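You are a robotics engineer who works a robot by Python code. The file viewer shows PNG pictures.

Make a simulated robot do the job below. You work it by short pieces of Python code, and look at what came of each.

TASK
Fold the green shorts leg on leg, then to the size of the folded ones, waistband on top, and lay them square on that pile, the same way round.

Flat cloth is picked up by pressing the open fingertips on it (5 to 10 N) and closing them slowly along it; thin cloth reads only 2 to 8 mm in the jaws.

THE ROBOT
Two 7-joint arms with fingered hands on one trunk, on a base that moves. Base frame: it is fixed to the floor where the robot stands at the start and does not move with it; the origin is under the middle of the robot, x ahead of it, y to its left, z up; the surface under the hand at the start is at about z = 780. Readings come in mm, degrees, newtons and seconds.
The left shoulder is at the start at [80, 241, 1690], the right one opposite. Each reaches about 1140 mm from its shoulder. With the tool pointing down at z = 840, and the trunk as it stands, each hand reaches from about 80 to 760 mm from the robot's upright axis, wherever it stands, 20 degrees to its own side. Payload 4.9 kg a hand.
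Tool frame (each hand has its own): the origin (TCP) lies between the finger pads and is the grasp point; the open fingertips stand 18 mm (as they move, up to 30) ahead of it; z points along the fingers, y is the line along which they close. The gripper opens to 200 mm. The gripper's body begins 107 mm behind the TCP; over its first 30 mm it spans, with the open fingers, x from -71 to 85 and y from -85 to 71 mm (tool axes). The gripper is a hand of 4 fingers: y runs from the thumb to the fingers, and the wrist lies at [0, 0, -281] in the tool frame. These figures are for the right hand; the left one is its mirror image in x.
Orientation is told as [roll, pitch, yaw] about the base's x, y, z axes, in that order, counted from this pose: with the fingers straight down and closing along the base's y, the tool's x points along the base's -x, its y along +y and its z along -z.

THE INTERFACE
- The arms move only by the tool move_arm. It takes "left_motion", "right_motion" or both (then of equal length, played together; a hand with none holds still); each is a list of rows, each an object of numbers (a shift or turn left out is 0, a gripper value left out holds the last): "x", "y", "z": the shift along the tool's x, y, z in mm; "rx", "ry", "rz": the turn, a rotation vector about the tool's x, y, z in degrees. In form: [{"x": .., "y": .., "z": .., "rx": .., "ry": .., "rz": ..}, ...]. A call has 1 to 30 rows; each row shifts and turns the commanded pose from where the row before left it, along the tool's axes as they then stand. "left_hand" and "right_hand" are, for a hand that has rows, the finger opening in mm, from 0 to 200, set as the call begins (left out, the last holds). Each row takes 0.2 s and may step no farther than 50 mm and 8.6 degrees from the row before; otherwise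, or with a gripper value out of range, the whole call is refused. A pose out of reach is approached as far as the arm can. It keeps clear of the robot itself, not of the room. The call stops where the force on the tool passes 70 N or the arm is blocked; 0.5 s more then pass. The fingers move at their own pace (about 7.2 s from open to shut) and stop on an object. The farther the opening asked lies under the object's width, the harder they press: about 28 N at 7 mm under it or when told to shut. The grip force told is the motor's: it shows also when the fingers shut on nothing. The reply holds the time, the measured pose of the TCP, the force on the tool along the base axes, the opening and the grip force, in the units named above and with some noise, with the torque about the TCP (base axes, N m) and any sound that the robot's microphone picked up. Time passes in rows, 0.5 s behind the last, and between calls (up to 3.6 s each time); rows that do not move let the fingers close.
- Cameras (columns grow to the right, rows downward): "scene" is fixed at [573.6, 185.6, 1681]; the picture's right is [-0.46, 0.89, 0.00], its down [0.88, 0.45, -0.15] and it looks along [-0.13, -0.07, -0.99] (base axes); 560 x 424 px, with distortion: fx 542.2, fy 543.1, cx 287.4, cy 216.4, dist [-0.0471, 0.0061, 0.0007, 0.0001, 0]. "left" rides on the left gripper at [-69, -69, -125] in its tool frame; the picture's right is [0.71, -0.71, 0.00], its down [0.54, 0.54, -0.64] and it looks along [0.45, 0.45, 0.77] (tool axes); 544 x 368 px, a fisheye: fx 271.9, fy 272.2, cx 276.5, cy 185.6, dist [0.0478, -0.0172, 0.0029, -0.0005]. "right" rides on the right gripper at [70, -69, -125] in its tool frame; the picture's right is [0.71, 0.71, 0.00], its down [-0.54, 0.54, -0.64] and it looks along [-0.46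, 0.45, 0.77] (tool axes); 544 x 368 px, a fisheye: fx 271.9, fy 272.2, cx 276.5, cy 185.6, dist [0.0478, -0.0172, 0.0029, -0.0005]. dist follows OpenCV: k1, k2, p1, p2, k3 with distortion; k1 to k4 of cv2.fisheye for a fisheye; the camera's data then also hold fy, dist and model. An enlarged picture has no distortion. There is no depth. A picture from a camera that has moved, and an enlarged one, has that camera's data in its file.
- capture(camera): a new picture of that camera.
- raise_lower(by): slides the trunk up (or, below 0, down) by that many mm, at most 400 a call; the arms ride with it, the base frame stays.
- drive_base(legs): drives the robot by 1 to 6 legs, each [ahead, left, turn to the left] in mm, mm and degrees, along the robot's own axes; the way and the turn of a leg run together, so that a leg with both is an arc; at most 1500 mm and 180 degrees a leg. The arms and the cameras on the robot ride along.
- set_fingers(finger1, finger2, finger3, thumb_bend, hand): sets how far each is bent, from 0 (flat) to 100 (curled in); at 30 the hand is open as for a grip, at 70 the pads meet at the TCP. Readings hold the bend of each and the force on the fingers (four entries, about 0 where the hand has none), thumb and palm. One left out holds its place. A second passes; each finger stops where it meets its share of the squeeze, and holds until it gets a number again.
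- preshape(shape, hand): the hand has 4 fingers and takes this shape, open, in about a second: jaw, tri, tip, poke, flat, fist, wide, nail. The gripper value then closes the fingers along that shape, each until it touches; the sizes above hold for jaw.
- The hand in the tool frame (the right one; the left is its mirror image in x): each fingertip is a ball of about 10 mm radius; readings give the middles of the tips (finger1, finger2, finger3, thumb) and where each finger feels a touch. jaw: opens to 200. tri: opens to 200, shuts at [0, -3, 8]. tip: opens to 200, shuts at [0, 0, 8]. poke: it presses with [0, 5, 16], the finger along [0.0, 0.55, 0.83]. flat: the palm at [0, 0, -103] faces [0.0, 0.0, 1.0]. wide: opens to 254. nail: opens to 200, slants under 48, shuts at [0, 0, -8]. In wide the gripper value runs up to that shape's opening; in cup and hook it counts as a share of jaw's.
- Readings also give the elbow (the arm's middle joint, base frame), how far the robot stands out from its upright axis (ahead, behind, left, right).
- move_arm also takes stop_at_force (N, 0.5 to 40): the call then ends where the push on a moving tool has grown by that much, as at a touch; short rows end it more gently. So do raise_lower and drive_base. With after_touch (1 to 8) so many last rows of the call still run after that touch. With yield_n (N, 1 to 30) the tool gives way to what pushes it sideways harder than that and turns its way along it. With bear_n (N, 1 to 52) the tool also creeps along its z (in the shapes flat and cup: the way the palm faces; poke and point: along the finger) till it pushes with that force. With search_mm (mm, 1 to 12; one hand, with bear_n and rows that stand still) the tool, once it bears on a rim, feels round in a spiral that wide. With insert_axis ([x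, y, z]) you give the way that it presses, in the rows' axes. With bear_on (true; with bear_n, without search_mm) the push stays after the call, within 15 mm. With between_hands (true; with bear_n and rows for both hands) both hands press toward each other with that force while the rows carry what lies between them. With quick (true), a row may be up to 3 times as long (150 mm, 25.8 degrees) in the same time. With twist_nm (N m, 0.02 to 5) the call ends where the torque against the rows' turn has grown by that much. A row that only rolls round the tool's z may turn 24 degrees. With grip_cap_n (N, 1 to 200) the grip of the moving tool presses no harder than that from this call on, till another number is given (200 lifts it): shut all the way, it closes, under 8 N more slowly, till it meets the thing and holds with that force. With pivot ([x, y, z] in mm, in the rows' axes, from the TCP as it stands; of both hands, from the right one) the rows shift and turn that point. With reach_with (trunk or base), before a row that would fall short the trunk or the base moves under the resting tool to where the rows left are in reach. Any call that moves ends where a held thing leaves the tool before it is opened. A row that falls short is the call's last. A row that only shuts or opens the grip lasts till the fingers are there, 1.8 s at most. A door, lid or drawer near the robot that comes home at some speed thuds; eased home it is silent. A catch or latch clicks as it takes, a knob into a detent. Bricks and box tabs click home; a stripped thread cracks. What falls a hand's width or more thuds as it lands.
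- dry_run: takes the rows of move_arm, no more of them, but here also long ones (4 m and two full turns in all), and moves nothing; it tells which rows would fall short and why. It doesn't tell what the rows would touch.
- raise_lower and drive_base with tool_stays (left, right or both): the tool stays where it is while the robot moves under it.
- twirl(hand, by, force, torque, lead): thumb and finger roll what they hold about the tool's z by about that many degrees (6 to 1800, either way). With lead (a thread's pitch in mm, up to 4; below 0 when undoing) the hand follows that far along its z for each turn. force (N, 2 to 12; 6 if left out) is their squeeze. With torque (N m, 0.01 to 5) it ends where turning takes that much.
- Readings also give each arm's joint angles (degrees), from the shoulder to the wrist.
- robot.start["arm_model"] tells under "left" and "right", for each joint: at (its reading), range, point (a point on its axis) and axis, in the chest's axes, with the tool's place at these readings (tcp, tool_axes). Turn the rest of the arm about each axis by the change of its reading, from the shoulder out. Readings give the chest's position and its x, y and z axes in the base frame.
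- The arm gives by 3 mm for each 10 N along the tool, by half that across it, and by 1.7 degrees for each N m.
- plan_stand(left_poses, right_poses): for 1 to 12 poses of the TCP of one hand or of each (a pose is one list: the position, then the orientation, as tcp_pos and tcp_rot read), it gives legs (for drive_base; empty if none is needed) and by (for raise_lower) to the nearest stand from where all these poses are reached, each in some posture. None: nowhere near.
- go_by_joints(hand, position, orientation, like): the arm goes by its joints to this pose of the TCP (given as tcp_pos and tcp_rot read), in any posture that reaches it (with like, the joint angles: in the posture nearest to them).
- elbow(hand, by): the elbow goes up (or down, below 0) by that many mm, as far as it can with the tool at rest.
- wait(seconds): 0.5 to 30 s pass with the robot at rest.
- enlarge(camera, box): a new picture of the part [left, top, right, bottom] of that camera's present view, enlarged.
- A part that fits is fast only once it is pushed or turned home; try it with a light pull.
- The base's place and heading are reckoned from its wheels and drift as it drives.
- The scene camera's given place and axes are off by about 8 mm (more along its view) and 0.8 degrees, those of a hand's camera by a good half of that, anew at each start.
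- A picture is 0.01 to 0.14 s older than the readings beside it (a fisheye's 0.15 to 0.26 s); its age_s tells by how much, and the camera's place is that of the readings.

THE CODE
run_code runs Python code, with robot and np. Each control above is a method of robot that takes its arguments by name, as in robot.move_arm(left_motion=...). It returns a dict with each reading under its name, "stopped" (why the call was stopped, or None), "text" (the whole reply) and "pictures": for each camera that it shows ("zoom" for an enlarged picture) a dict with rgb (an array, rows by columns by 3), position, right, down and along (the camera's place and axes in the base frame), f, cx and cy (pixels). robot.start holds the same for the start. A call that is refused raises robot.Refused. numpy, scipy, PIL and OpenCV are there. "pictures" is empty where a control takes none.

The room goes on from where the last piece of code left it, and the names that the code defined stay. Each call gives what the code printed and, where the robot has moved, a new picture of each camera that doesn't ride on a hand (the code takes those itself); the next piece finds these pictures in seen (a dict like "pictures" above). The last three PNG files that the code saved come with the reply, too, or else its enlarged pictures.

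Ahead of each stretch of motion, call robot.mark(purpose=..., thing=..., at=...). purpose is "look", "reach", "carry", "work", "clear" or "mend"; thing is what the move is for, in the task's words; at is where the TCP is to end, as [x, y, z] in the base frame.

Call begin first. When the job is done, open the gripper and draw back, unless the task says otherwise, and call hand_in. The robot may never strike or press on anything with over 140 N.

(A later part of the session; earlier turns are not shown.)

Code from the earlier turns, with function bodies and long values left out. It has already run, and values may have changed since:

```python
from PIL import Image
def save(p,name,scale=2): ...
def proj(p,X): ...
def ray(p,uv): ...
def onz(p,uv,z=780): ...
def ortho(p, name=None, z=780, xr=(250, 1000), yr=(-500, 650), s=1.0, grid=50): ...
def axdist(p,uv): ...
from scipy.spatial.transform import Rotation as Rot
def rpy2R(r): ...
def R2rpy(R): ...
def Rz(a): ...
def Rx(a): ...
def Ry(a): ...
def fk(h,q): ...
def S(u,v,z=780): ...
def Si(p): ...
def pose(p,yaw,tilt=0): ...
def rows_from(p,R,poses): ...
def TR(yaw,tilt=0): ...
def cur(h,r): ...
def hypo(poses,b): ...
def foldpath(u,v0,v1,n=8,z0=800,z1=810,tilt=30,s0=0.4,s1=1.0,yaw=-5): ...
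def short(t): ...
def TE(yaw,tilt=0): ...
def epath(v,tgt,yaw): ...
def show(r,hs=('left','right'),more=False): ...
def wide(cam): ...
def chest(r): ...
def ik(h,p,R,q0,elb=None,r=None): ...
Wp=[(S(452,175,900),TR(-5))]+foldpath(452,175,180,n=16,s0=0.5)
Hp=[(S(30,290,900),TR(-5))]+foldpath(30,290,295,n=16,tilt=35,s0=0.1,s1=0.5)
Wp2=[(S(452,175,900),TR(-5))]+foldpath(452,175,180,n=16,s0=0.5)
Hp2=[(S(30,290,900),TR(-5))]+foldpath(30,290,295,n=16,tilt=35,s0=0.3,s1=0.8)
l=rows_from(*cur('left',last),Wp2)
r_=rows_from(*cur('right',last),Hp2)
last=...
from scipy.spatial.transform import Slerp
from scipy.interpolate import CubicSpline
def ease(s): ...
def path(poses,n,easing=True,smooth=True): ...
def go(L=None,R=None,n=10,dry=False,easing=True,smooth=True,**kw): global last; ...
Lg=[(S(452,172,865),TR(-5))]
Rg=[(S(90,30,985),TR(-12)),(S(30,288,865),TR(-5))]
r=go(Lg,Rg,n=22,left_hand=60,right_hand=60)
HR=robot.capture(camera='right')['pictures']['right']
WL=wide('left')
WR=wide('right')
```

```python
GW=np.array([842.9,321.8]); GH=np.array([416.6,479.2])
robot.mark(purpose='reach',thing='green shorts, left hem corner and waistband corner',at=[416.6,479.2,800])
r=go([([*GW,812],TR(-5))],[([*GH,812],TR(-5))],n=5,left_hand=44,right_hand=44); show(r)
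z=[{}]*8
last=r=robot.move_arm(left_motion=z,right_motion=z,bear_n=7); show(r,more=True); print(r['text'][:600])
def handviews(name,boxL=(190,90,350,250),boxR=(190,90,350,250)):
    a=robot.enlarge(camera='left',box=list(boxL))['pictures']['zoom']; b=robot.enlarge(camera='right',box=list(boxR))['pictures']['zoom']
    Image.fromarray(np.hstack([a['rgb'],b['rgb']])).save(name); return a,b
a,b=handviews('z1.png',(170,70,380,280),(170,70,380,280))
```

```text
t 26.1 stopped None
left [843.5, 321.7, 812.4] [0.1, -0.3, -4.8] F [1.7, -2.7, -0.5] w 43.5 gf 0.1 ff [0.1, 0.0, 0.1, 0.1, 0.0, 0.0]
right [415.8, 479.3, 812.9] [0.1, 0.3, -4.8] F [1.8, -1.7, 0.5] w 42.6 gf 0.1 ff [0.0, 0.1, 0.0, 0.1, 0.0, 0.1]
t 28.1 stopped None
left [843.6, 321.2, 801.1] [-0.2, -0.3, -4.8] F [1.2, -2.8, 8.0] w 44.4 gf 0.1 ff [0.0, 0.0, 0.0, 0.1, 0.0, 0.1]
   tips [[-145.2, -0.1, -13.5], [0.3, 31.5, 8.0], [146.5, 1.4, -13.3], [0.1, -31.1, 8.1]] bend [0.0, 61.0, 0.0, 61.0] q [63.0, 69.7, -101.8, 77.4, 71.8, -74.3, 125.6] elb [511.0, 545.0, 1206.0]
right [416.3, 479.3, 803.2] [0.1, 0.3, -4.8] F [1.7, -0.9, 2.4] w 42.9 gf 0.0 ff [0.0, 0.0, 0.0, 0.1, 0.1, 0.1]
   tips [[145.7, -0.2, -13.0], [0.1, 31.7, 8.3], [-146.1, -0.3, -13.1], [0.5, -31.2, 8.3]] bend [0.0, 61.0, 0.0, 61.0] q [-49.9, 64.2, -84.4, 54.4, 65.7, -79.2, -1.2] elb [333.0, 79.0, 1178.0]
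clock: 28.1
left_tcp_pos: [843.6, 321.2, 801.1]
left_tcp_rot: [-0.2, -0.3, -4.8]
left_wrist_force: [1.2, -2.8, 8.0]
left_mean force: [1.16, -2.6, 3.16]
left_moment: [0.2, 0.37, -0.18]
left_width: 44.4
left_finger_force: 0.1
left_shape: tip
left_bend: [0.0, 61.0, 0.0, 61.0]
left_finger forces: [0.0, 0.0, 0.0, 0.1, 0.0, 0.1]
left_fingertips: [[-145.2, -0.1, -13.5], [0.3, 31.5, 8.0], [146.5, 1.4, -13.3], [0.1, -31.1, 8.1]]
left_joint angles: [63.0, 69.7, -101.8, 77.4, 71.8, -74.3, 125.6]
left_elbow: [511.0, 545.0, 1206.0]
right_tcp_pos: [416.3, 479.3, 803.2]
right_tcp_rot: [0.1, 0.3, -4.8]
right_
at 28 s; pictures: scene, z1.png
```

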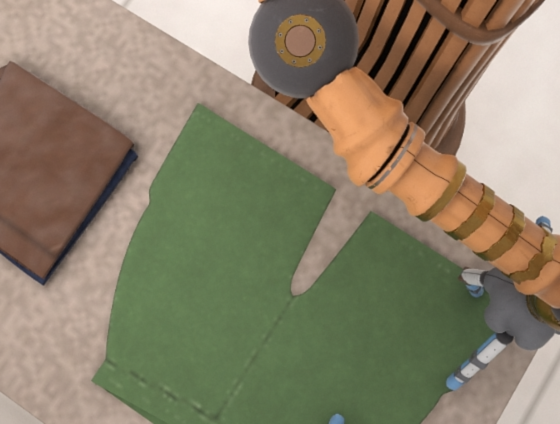

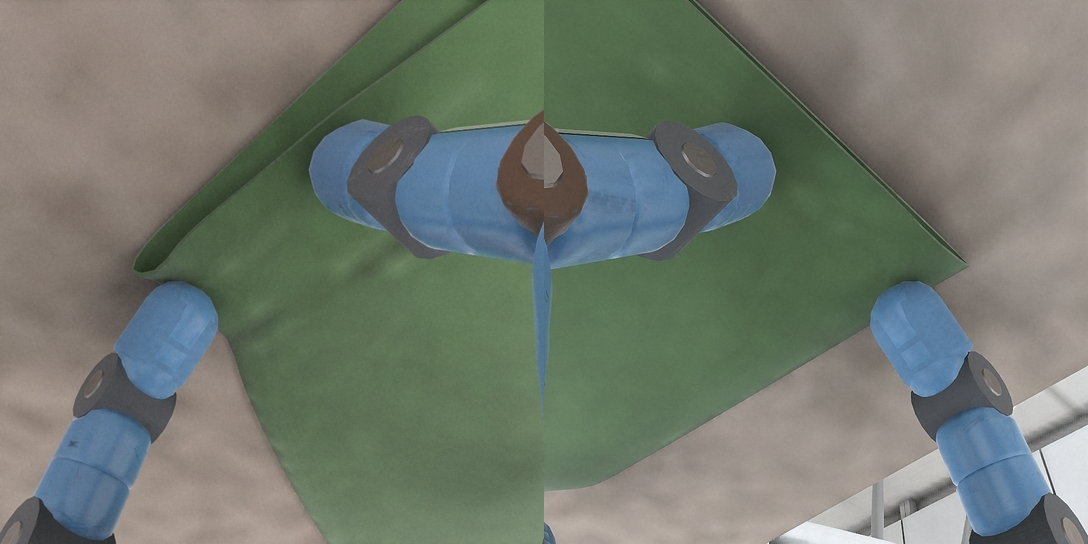

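```python
z=[{}]*6
last=r=robot.move_arm(left_motion=z,right_motion=z,bear_n=7); show(r,more=True); print(r.get('left_mean force'),r.get('right_mean force'))
print(r['text'][-900:])
```

```text
t 29.6 stopped None
left [843.5, 321.5, 801.2] [-0.1, -0.3, -4.8] F [1.8, 0.0, 6.5] w 44.1 gf 0.0 ff [0.0, 0.0, 0.0, 0.0, 0.0, 0.0]
   tips [[-145.2, -0.1, -13.5], [0.9, 30.6, 6.8], [146.5, 1.4, -13.3], [-0.7, -31.9, 8.5]] bend [0.0, 61.0, 0.0, 61.0] q [63.0, 69.7, -101.8, 77.5, 71.7, -74.4, 125.7] elb [511.0, 545.0, 1206.0]
right [416.2, 479.5, 800.7] [0.0, 0.3, -4.8] F [0.2, -4.9, 6.9] w 44.1 gf 0.1 ff [0.0, 0.1, 0.1, 0.1, 0.0, 0.0]
   tips [[145.7, -0.2, -13.0], [0.1, 31.7, 8.3], [-146.1, -0.3, -13.1], [0.5, -31.2, 8.3]] bend [0.0, 61.0, 0.0, 61.0] q [-50.2, 64.1, -84.4, 53.8, 65.7, -79.1, -1.5] elb [332.0, 81.0, 1178.0]
[1.19, -2.02, 7.37] [0.79, -3.36, 4.48]
cp_pos: [416.2, 479.5, 800.7]
right_tcp_rot: [0.0, 0.3, -4.8]
right_wrist_force: [0.2, -4.9, 6.9]
right_mean force: [0.79, -3.36, 4.48]
right_moment: [0.66, 0.02, -0.1]
right_width: 44.1
right_finger_force: 0.1
right_shape: tip
right_bend: [0.0, 61.0, 0.0, 61.0]
right_finger forces: [0.0, 0.1, 0.1, 0.1, 0.0, 0.0]
right_fingertips: [[145.7, -0.2, -13.0], [0.1, 31.7, 8.3], [-146.1, -0.3, -13.1], [0.5, -31.2, 8.3]]
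right_joint angles: [-50.2, 64.1, -84.4, 53.8, 65.7, -79.1, -1.5]
right_elbow: [332.0, 81.0, 1178.0]
left joints allow a turn about the tool's z of: [300.0, -50.0]
right joints allow a turn about the tool's z of: [180.0, -170.0]
trunk travel left (down, up): [-387.0, 453.0]
robot x, y, heading: [7.6, 103.4, -21.1]
stands out: [850.0, 300.0, 680.0, 350.0]
chest position: [16.4, 106.5, 1369.3]
chest axes: [[0.9317, -0.3633, -0.003], [0.3633, 0.9317, -0.0036], [0.0041, 0.0022, 1.0]]
at 30 s; pictures: scene
```

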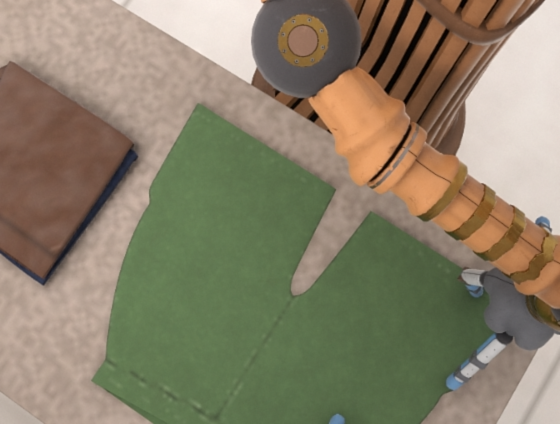

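```python
robot.mark(purpose='work',thing='green shorts: pinch up the left leg edge',at=[414.5,459.5,801])
z=[{'y':-2.5}]*8+[{}]*3
last=r=robot.move_arm(left_motion=z,right_motion=z,bear_n=7,left_hand=0,right_hand=0); show(r,more=True)
a,b=handviews('z1.png',(170,70,380,280),(170,70,380,280))
```

```text
t 32.3 stopped None
left [841.5, 302.3, 801.4] [0.2, -0.3, -4.7] F [-0.6, -1.0, 6.8] w 3.2 gf 28.1 ff [0.0, 0.1, 0.0, 0.0, 0.1, 0.1]
   tips [[-129.1, 0.6, -1.0], [0.7, 9.6, 8.0], [126.2, 0.1, 1.2], [0.0, -11.3, 7.1]] bend [16.0, 70.0, 19.0, 69.0] q [61.5, 69.3, -101.4, 78.0, 70.9, -75.1, 127.6] elb [516.0, 536.0, 1204.0]
right [415.0, 459.5, 799.9] [0.2, 0.2, -4.8] F [2.0, -3.5, 7.3] w 3.8 gf 27.7 ff [0.0, 0.0, 0.0, 0.0, 0.0, 0.0]
   tips [[124.1, -0.1, 2.3], [0.8, 9.7, 6.7], [-122.8, -0.6, 2.4], [-0.8, -9.3, 7.5]] bend [20.0, 70.0, 21.0, 69.0] q [-46.3, 63.0, -85.2, 59.6, 64.1, -80.1, 0.4] elb [343.0, 56.0, 1169.0]
at 33 s; pictures: scene, z1.png
```

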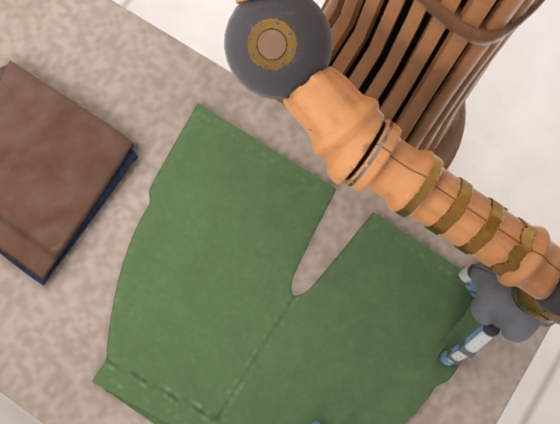

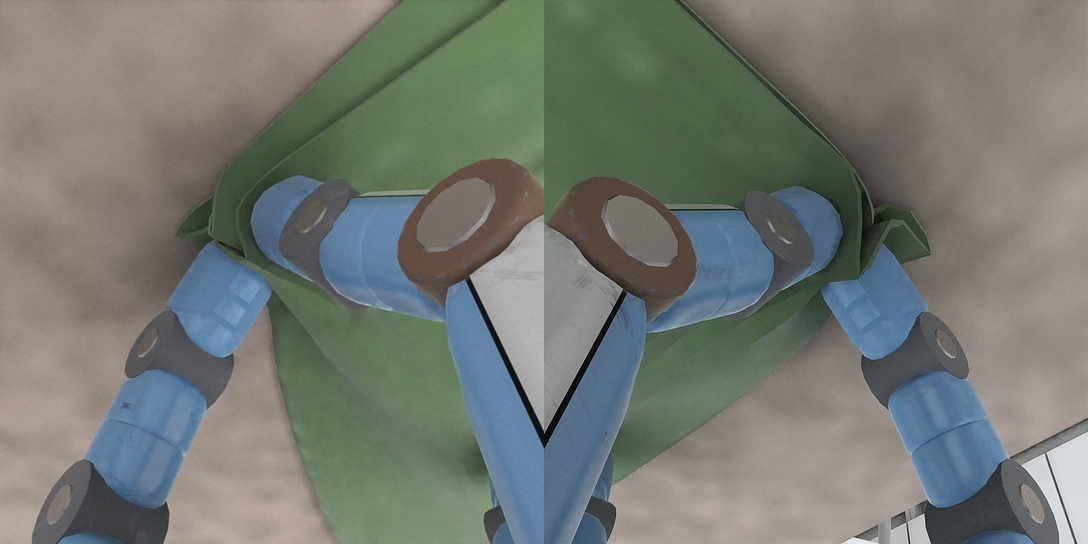

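```python
def arc(u0,u1,v0,v1,L,vc=1.3,z0=801,z1=813,tilt=40,s0=0.45,s1=0.95,ss=None):
    out=[]
    for s in ss:
        th=np.pi*s; Lh=(v0-vc)+((vc-v1)-(v0-vc))*s
        k=1-0.045*np.sin(th)**2-0.075*np.sin(2*th)**2
        out.append((S(u0+(u1-u0)*s,vc+Lh*k*np.cos(th),z0+(z1-z0)*s+Lh*k*np.sin(th)),TR(-5,tilt*ease(np.clip((s-s0)/(s1-s0),0,1)))))
    return out
print(Si(last['left_tcp_pos']),Si(last['right_tcp_pos']))
def AW(ss): return arc(456,449,145.6,-143,148,ss=ss)
def AH(ss): return arc(17.5,11,265,-261,268,ss=ss,s0=0.3,s1=0.9)
ss=np.linspace(0,1,21)[1:]
print(short(robot.dry_run(left_motion=rows_from(*cur('left',last),AW(ss)),right_motion=rows_from(*cur('right',last),AH(ss)))['text']))
t=np.arange(1,19)/18; ss=0.5*(0.4*t+0.6*ease(t))
robot.mark(purpose='work',thing='green shorts: fold the left leg onto the right',at=[float(x) for x in AH([1])[0][0]])
last=r=robot.move_arm(left_motion=rows_from(*cur('left',last),AW(ss)),right_motion=rows_from(*cur('right',last),AH(ss))); show(r,more=True)
a=wide('left'); b=wide('right'); Image.fromarray(np.hstack([a['rgb'],b['rgb']])).save('z1.png')
```

```text
[456.  145.6] [ 17.5 265. ]
right hand would fall short: row 4 (row 4: the arm would meet the other arm; short by 33.0 mm and 0.0 degrees; another posture of the arm reaches the 
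t 35.2 stopped None
left [835.2, 250.8, 894.2] [-0.1, 0.3, -5.2] F [0.3, -2.5, -0.7] w 3.2 gf 27.9 ff [0.0, 0.0, 0.1, 0.0, 0.0, 0.0]
   tips [[-116.8, 0.1, 6.0], [0.7, 9.6, 8.0], [114.6, -0.5, 6.6], [-0.1, -12.3, 7.0]] bend [25.0, 70.0, 26.0, 69.0] q [59.1, 77.6, -100.3, 85.9, 78.1, -79.1, 135.1] elb [541.0, 534.0, 1266.0]
right [405.6, 378.6, 956.0] [-0.2, -0.1, -4.8] F [1.2, -2.9, 2.2] w 3.8 gf 28.5 ff [0.1, 0.0, 0.0, 0.1, 0.0, 0.0]
   tips [[116.3, 0.1, 6.0], [0.8, 9.7, 6.7], [-116.1, 0.7, 6.8], [-0.8, -9.3, 7.5]] bend [26.0, 70.0, 26.0, 69.0] q [-31.3, 69.2, -83.5, 88.3, 68.6, -95.6, 10.8] elb [404.0, -37.0, 1215.0]
at 36 s; pictures: scene, z1.png
```

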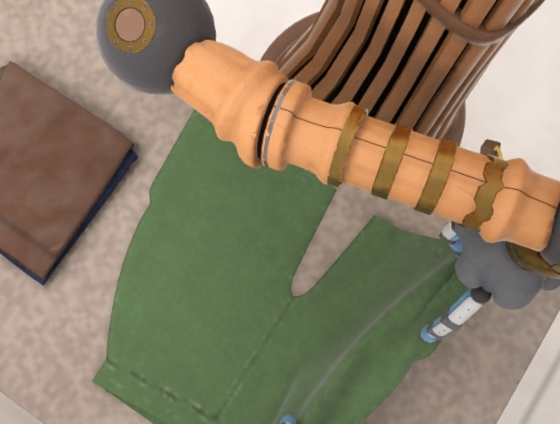

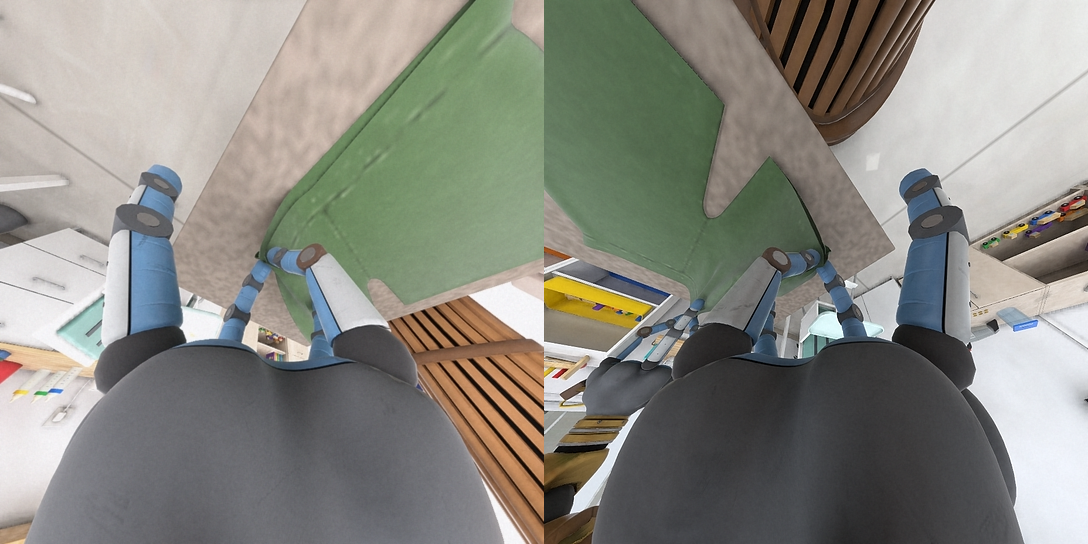

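```python
print(r['text'])
print(Si(last['left_tcp_pos']),Si(last['right_tcp_pos']))
for s in (0.2,0.25,0.28,0.3): print(s,AW([s])[0][0].round(),AH([s])[0][0].round())
ss=np.linspace(0.3,1,15)
print(robot.dry_run(left_motion=rows_from(*cur('left',last),AW(ss)),right_motion=rows_from(*cur('right',last),AH(ss)))['text'])
```

```text
clock: 35.2
left_tcp_pos: [835.2, 250.8, 894.2]
left_tcp_rot: [-0.1, 0.3, -5.2]
left_wrist_force: [0.3, -2.5, -0.7]
left_moment: [0.37, 0.29, -0.15]
left_width: 3.2
left_finger_force: 27.9
left_shape: tip
left_bend: [25.0, 70.0, 26.0, 69.0]
left_finger forces: [0.0, 0.0, 0.1, 0.0, 0.0, 0.0]
left_fingertips: [[-116.8, 0.1, 6.0], [0.7, 9.6, 8.0], [114.6, -0.5, 6.6], [-0.1, -12.3, 7.0]]
left_joint angles: [59.1, 77.6, -100.3, 85.9, 78.1, -79.1, 135.1]
left_elbow: [541.0, 534.0, 1266.0]
right_tcp_pos: [405.6, 378.6, 956.0]
right_tcp_rot: [-0.2, -0.1, -4.8]
right_wrist_force: [1.2, -2.9, 2.2]
right_moment: [0.52, -0.01, -0.11]
right_width: 3.8
right_finger_force: 28.5
right_shape: tip
right_bend: [26.0, 70.0, 26.0, 69.0]
right_finger forces: [0.1, 0.0, 0.0, 0.1, 0.0, 0.0]
right_fingertips: [[116.3, 0.1, 6.0], [0.8, 9.7, 6.7], [-116.1, 0.7, 6.8], [-0.8, -9.3, 7.5]]
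right_joint angles: [-31.3, 69.2, -83.5, 88.3, 68.6, -95.6, 10.8]
right_elbow: [404.0, -37.0, 1215.0]
right hand out of reach, approached as far as the arm can: row 9 (row 9: the arm would meet the other arm; short by 19.0 mm and 0.0 degrees)
left joints allow a turn about the tool's z of: [300.0, -20.0]
right joints allow a turn about the tool's z of: [170.0, -180.0]
trunk travel left (down, up): [-387.0, 453.0]
robot x, y, heading: [7.6, 103.4, -21.1]
stands out: [840.0, 300.0, 680.0, 340.0]
chest position: [17.8, 106.1, 1369.2]
chest axes: [[0.9317, -0.3632, -0.0041], [0.3632, 0.9317, -0.0037], [0.0051, 0.0019, 1.0]]
[454.3  93.7] [ 15.2 183.6]
0.2 [837. 265. 881.] [408. 391. 945.]
0.25 [835. 250. 896.] [405. 364. 972.]
0.28 [834. 241. 905.] [403. 348. 987.]
0.3 [833. 235. 910.] [402. 336. 997.]
every row is in reach
left fingertips at the last pose, as now bent (base frame): [[927.0, 9.0, 809.0], [810.0, 28.0, 813.0], [696.0, 29.0, 808.0], [810.0, 10.0, 800.0]]
right fingertips at the last pose, as now bent (base frame): [[248.0, -50.0, 807.0], [363.0, -52.0, 813.0], [479.0, -71.0, 807.0], [363.0, -66.0, 800.0]]
at 36 s; pictures: scene
```

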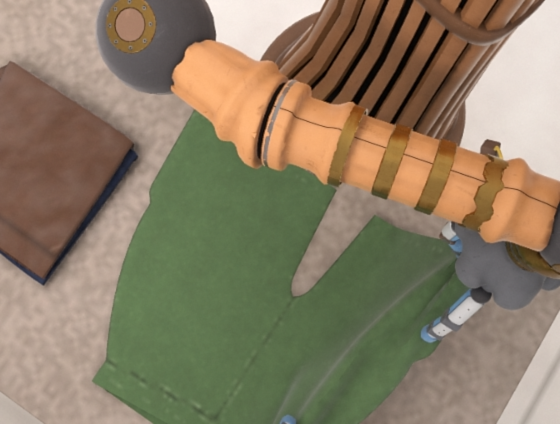

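```python
def AH(ss): return arc(17.5,11,265,-261,268,ss=ss,s0=0.22,s1=0.85)
def run(Lp,Rp,**kw):
    global last
    a={}
    if Lp is not None: a['left_motion']=rows_from(*cur('left',last),Lp)
    if Rp is not None: a['right_motion']=rows_from(*cur('right',last),Rp)
    t=short(robot.dry_run(**a)['text'])
    if 'every row' not in t: print('NOT RUN:',t); return None
    last=robot.move_arm(**a,**kw); show(last)
    for l in last['text'].split('\n'):
        if 'reach' in l or 'sound' in l or 'slip' in l or 'left the' in l: print(l)
    return last
t=np.arange(1,21)/20; ss=0.255+(0.8-0.255)*(0.6*t+0.4*ease(t))
r=run(AW(ss),AH(ss))
if r:
    a=wide('left'); b=wide('right'); Image.fromarray(np.hstack([a['rgb'],b['rgb']])).save('z1.png')
    handviews('z2.png',(130,30,420,320),(130,30,420,320))
```

```text
t 40.6 stopped None
left [814.9, 52.2, 887.8] [31.6, -0.3, -5.0] F [-1.6, -3.2, 0.5] w 2.9 gf 28.2 ff [0.0, 0.0, 0.0, 0.0, 0.1, 0.0]
right [369.3, 2.7, 951.0] [39.3, -0.1, -5.1] F [0.2, -2.1, 1.8] w 3.8 gf 27.6 ff [0.0, 0.0, 0.0, 0.1, 0.0, 0.0]
at 41 s; pictures: scene, z1.png, z2.png
```

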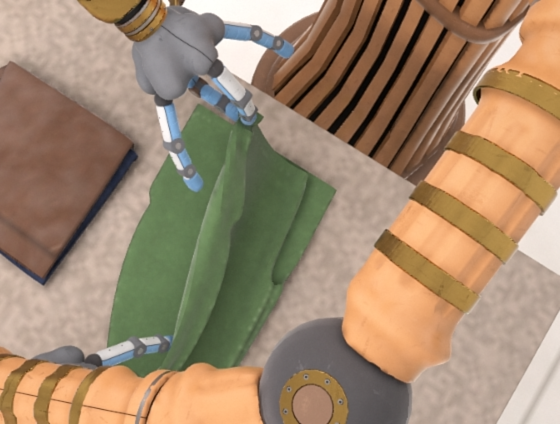

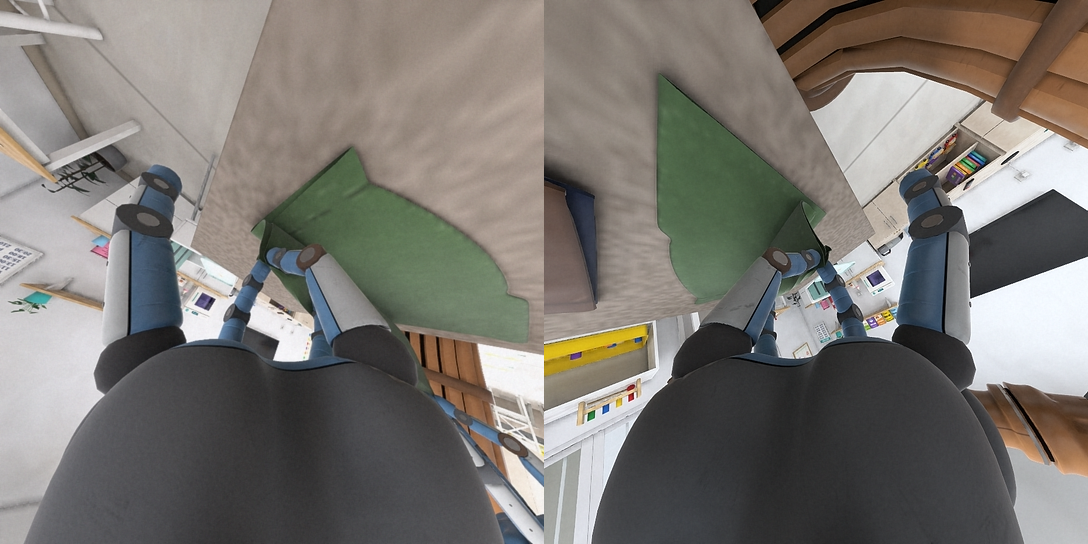

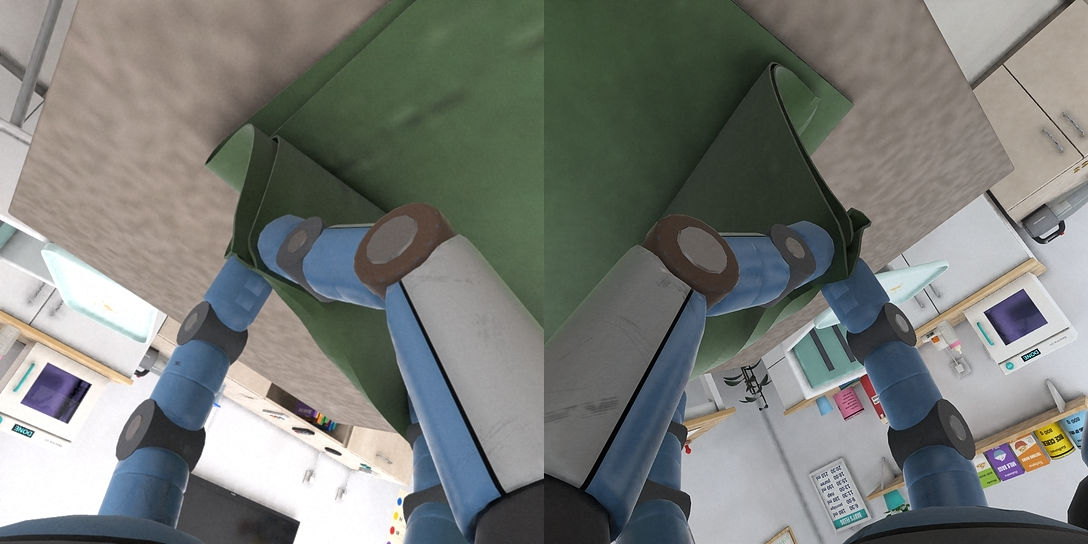

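```python
a=robot.enlarge(camera='right',box=[210,30,360,180])['pictures']['zoom']; save(a,'z1.png',2)
b=robot.enlarge(camera='scene',box=[160,90,370,370])['pictures']['zoom']; save(b,'z2.png',2)
c=robot.enlarge(camera='scene',box=[240,140,360,310])['pictures']['zoom']; save(c,'z3.png',2)
```

```text
at 41 s; pictures: z1.png, z2.png, z3.png
```

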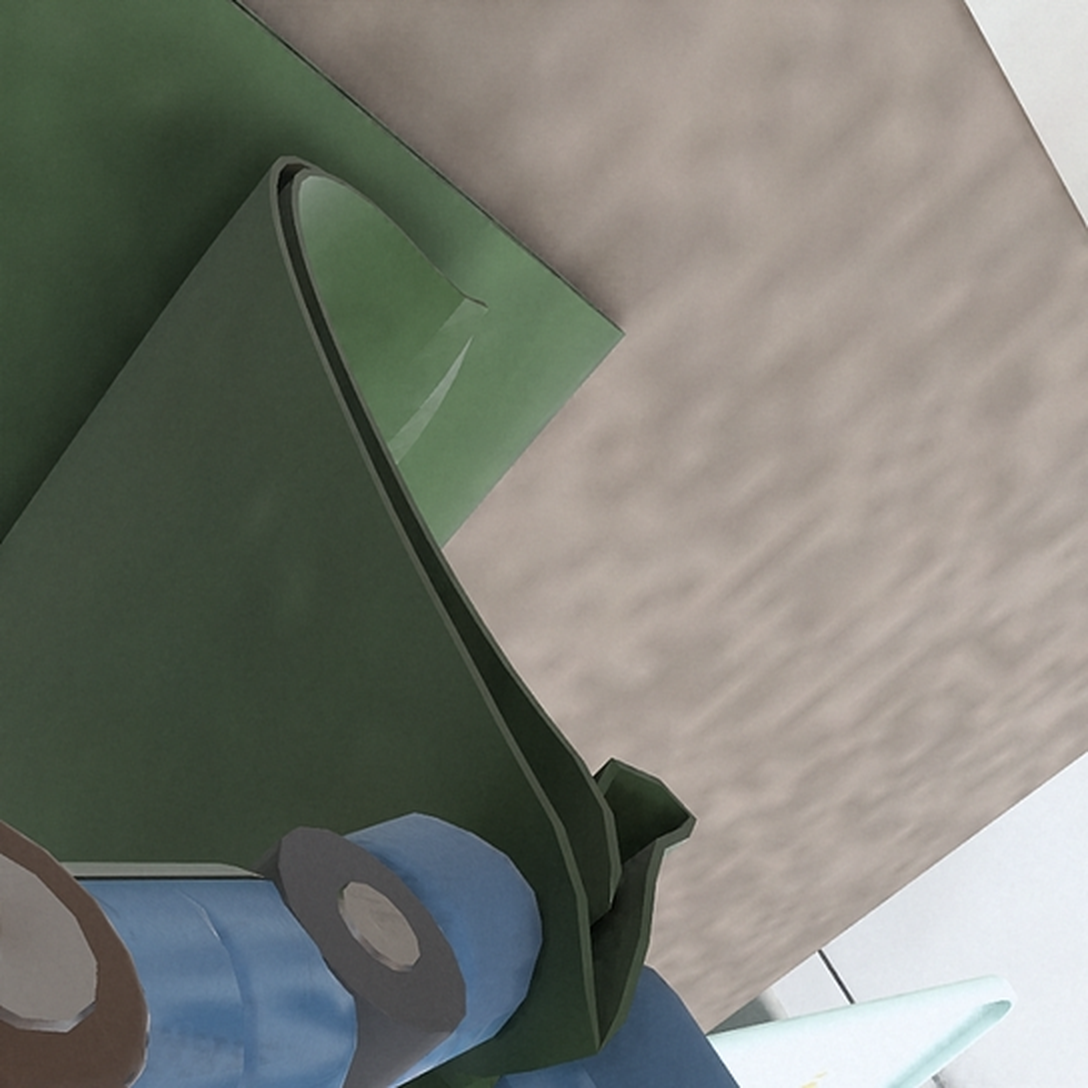

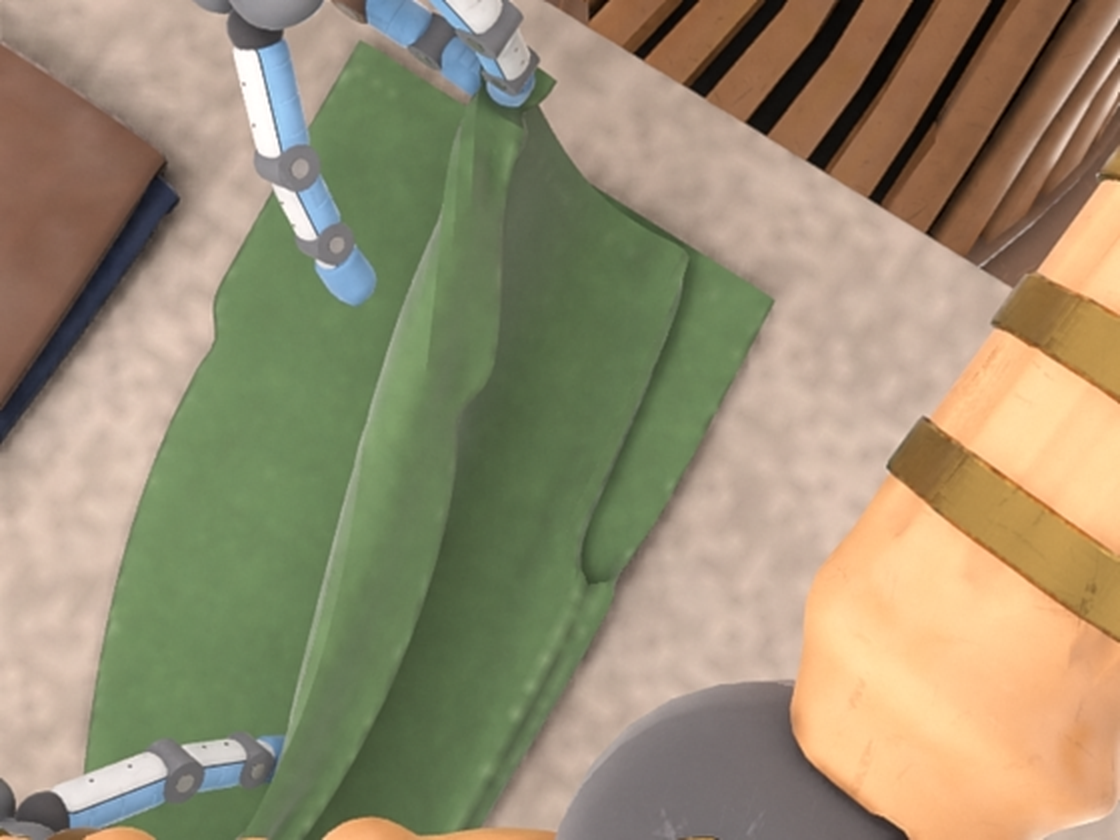

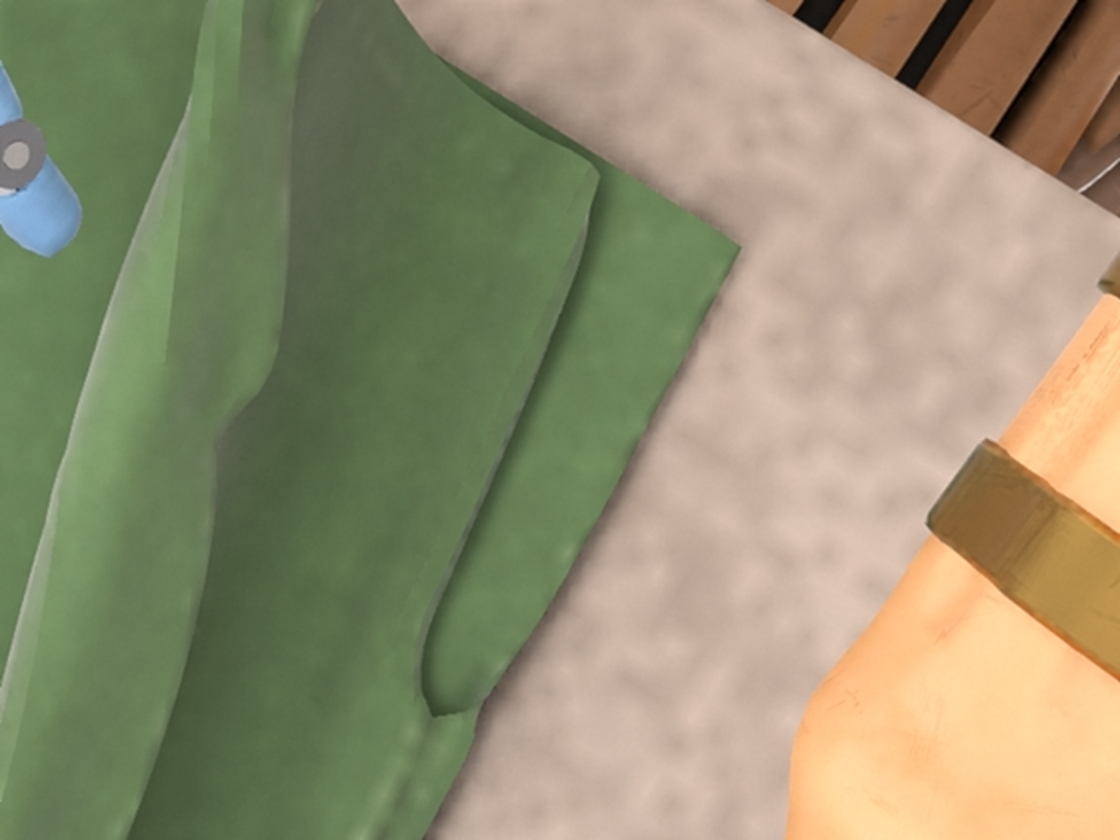

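```python
robot.mark(purpose='mend',thing='green shorts: inner hem of the folded leg landed too far right',at=[float(x) for x in S(13,-46,1031)])
Lp=path([cur('left',last),(S(451,-65,917),TR(-5,25)),(S(452,-26,930),TR(-5,20))],12)
Rp=path([cur('right',last),(S(12,-115,1015),TR(-5,35)),(S(13,-46,1033),TR(-5,30))],12)
r=run(Lp,Rp)
if r:
    a=robot.enlarge(camera='right',box=[130,0,400,230])['pictures']['zoom']; save(a,'z1.png',2)
    b=robot.enlarge(camera='scene',box=[160,90,370,370])['pictures']['zoom']; save(b,'z2.png',2)
```

```text
t 44.6 stopped None
left [822.0, 132.6, 930.9] [19.9, 0.2, -5.2] F [-2.0, -2.6, -2.2] w 2.9 gf 27.0 ff [0.0, 0.1, 0.0, 0.0, 0.0, 0.1]
right [383.3, 149.5, 1033.3] [30.0, 0.3, -5.0] F [0.7, -2.4, 2.2] w 3.5 gf 28.1 ff [0.1, 0.0, 0.0, 0.0, 0.0, 0.0]
at 47 s; pictures: scene, z1.png, z2.png
```

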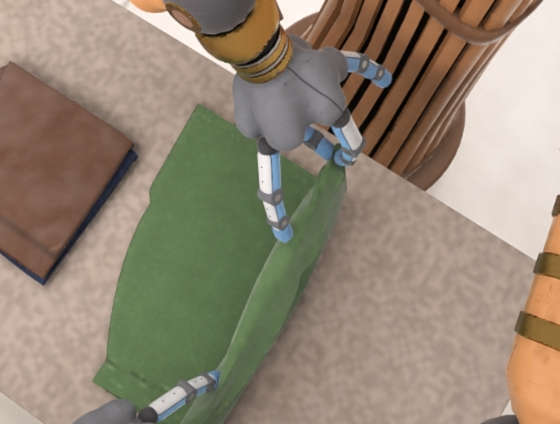

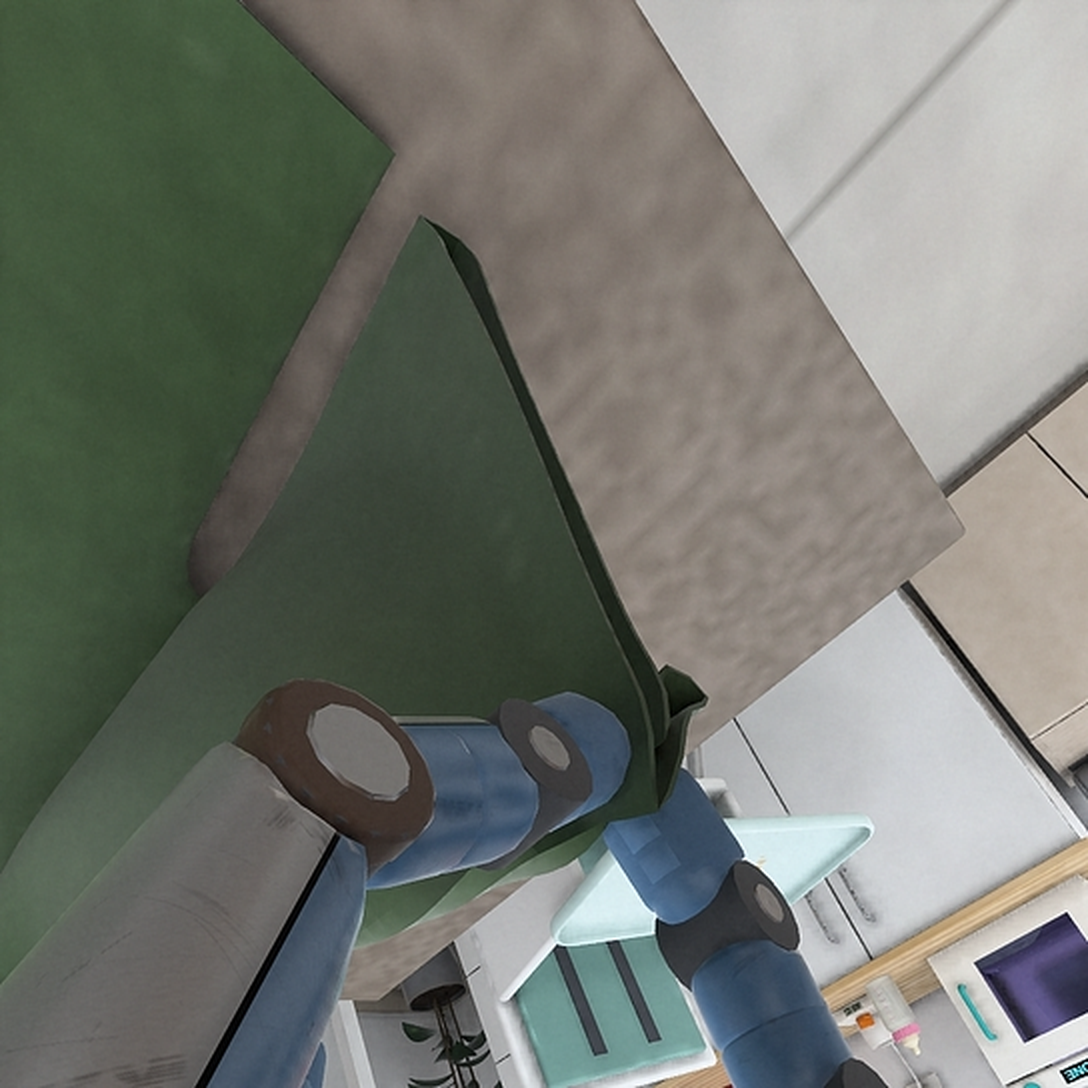

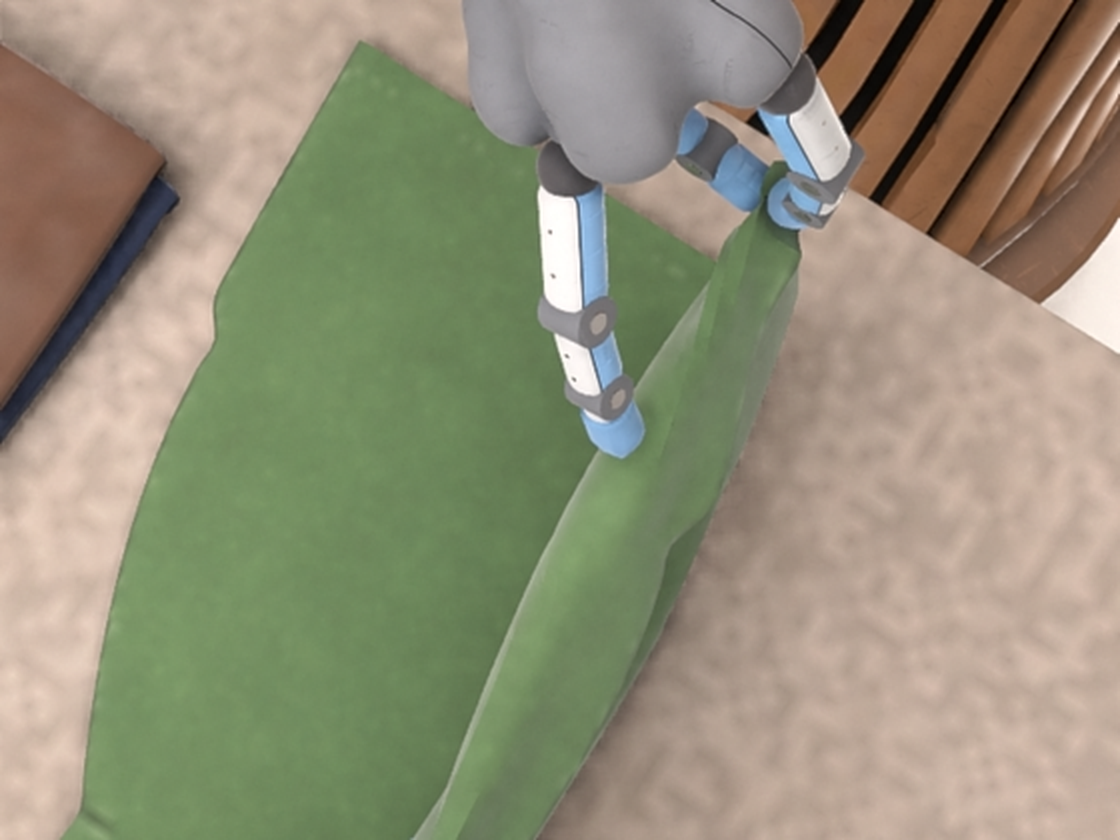

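```python
p,R=cur('right',last); pin=p+R@[0,0,8]
q=onz(a,(395/2,153/2),783); print('lower corner',q,Si(q))
for z in (783,790,800,810,820):
    q=onz(a,(422/2,215/2),z); print(z,Si(q),np.linalg.norm(q-pin).round())
print('pin',Si(pin),pin[2])
print('crotch', Si(onz(a,(200/2,592/2),783)))
```

```text
lower corner [363.91832273 168.17307694 783.        ] [ -8.  -29.6]
783 [  0.1 -12.2] 246.0
790 [ -1.2 -15.6] 238.0
800 [ -2.9 -20.4] 228.0
810 [ -4.7 -25.2] 218.0
820 [ -6.4 -30.1] 208.0
pin [ 12.9 -42.6] 1026.37189173982
crotch [179.4   1.6]
at 47 s; pictures: none, as the robot has not moved
```

```python
robot.mark(purpose='work',thing='green shorts: lay the left leg on the right',at=[float(x) for x in S(11,-252,825)])
Lp=path([cur('left',last),(S(451,-36,918),TR(-5,22)),(S(450,-66,893),TR(-5,29)),(S(450,-96,866),TR(-5,35)),(S(449,-136,822),TR(-5,40))],20,smooth=False)
Rp=path([cur('right',last),(S(12,-60,1020),TR(-5,31)),(S(12,-115,967),TR(-5,35)),(S(11,-170,912),TR(-5,38)),(S(11,-252,826),TR(-5,40))],20,smooth=False)
r=run(Lp,Rp)
if r:
    a=wide('left'); b=wide('right'); Image.fromarray(np.hstack([a['rgb'],b['rgb']])).save('z1.png')
    sc=robot.enlarge(camera='scene',box=[60,70,400,424])['pictures']['zoom']; ortho(sc,'z2.png',z=785,xr=(300,900),yr=(-250,300),s=1.6)
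    handviews('z3.png',(130,30,420,320),(130,30,420,320))
```

```text
t 51.3 stopped None
left [810.3, 19.6, 823.2] [40.0, -0.2, -4.9] F [-2.8, -2.7, 0.0] w 2.9 gf 28.3 ff [0.1, 0.0, 0.1, 0.0, 0.1, 0.1]
right [363.8, -56.0, 825.0] [40.1, 0.0, -5.1] F [1.3, -0.8, 0.9] w 3.5 gf 27.5 ff [0.0, 0.0, 0.0, 0.0, 0.0, 0.0]
at 51 s; pictures: scene, z1.png, z2.png, z3.png
```

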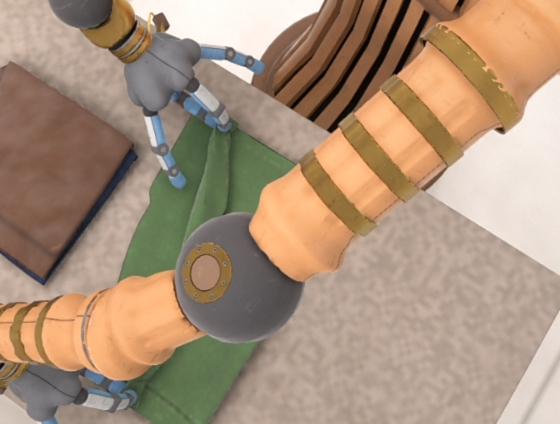

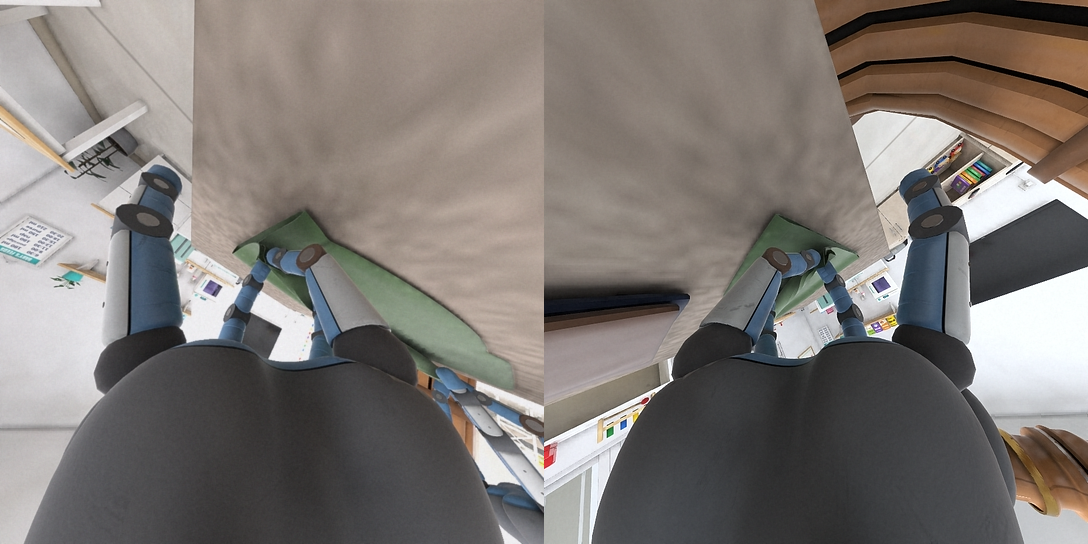

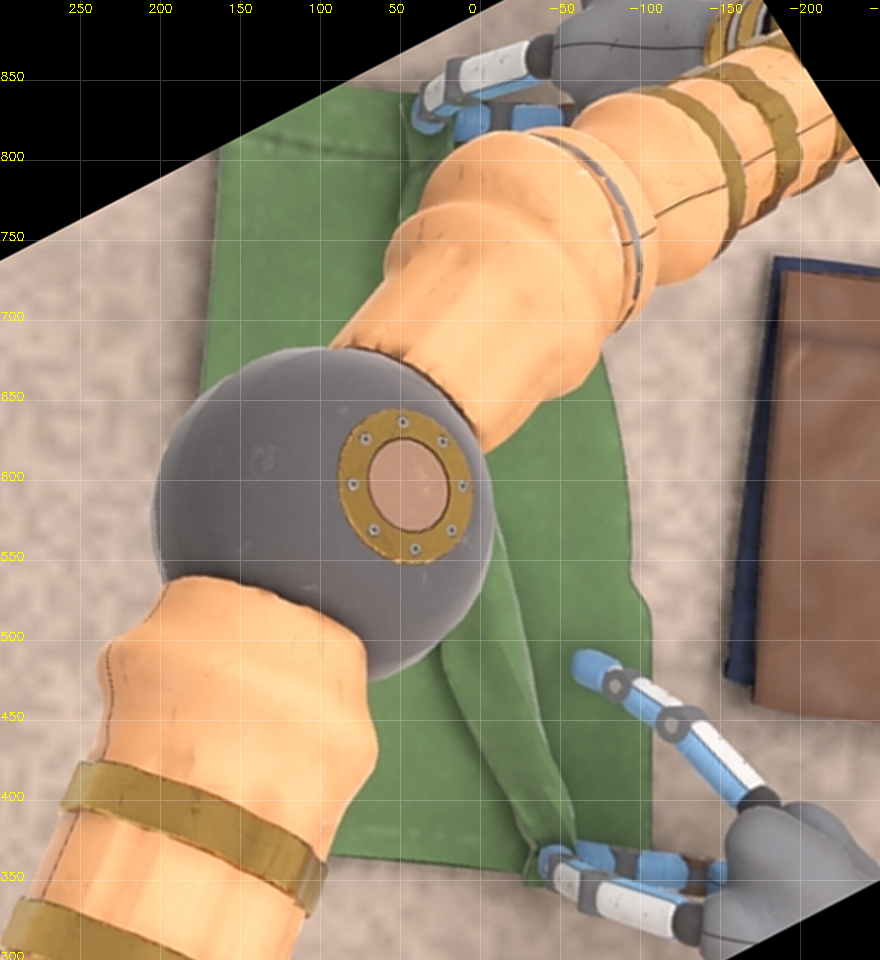

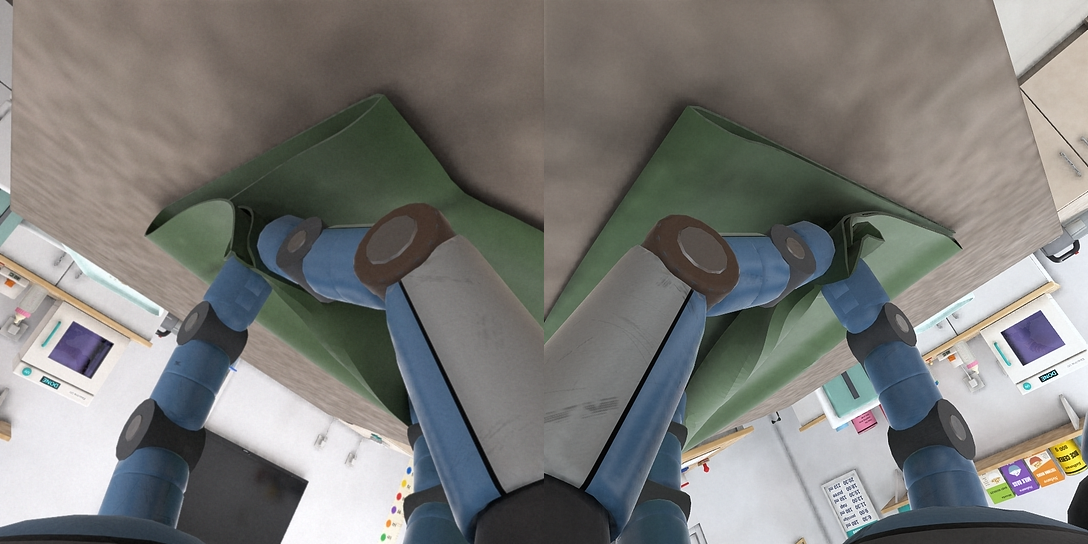

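```python
r=run(path([cur('left',last),(S(449,-141,817),TR(-5,40))],2),path([cur('right',last),(S(11,-259,817),TR(-5,40))],2))
robot.mark(purpose='clear',thing='green shorts: let go of the folded leg',at=[float(x) for x in S(11,-325,826)])
cl_,cr_=cur('left',last),cur('right',last)
Lp=[cl_]*4+path([cl_,(S(449,-180,819),TR(-5,40)),(S(449,-210,826),TR(-5,40))],8)
Rp=[cr_]*4+path([cr_,(S(11,-298,819),TR(-5,40)),(S(11,-328,826),TR(-5,40))],8)
r=run(Lp,Rp,left_hand=30,right_hand=30)
if r:
    sc=robot.enlarge(camera='scene',box=[60,70,400,424])['pictures']['zoom']; ortho(sc,'z2.png',z=785,xr=(300,900),yr=(-250,300),s=1.6)
    handviews('z3.png',(130,30,420,320),(130,30,420,320))
```

```text
t 52.3 stopped None
left [809.3, 17.7, 816.2] [40.0, -0.2, -4.8] F [-1.1, -3.8, 1.1] w 2.9 gf 27.8 ff [0.0, 0.0, 0.0, 0.1, 0.0, 0.1]
right [363.3, -60.9, 817.4] [40.1, -0.1, -5.1] F [1.1, -2.0, 2.2] w 3.5 gf 27.9 ff [0.0, 0.0, 0.0, 0.0, 0.0, 0.0]
NOT RUN: left hand would fall short: row 10, 11 (row 10: the arm is stretched; short by 7.0 mm and 0.0 degrees; the last pose is in reach with the trunk moved
at 52 s; pictures: scene
```

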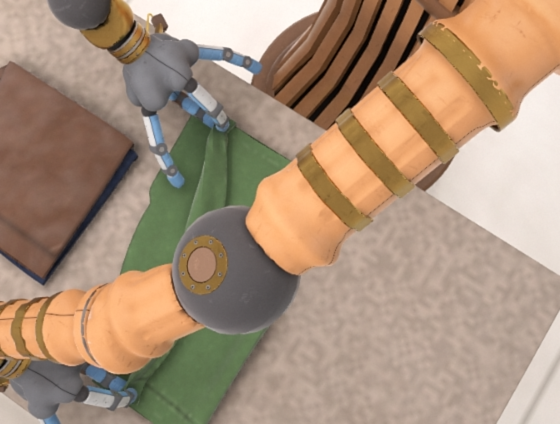

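```python
cl_,cr_=cur('left',last),cur('right',last)
Lp=[cl_]*4+path([cl_,(S(449,-180,819),TR(-5,35)),(S(449,-210,826),TR(-5,28))],8)
Rp=[cr_]*4+path([cr_,(S(11,-298,819),TR(-5,38)),(S(11,-328,826),TR(-5,34))],8)
r=run(Lp,Rp,left_hand=30,right_hand=30)
if r:
    sc=robot.enlarge(camera='scene',box=[60,70,400,424])['pictures']['zoom']; ortho(sc,'z2.png',z=785,xr=(300,900),yr=(-250,300),s=1.6)
    handviews('z3.png',(130,30,420,320),(130,30,420,320))
```

```text
t 56.6 stopped None
left [803.8, -50.2, 824.9] [27.7, 0.5, -5.1] F [-0.5, -5.2, -0.9] w 31.0 gf 0.0 ff [0.0, 0.0, 0.0, 0.0, 0.1, 0.1]
right [357.2, -130.3, 825.9] [33.9, -0.2, -4.8] F [2.2, -0.3, 0.9] w 29.9 gf 0.0 ff [0.0, 0.1, 0.0, 0.1, 0.0, 0.0]
at 57 s; pictures: scene, z2.png, z3.png
```

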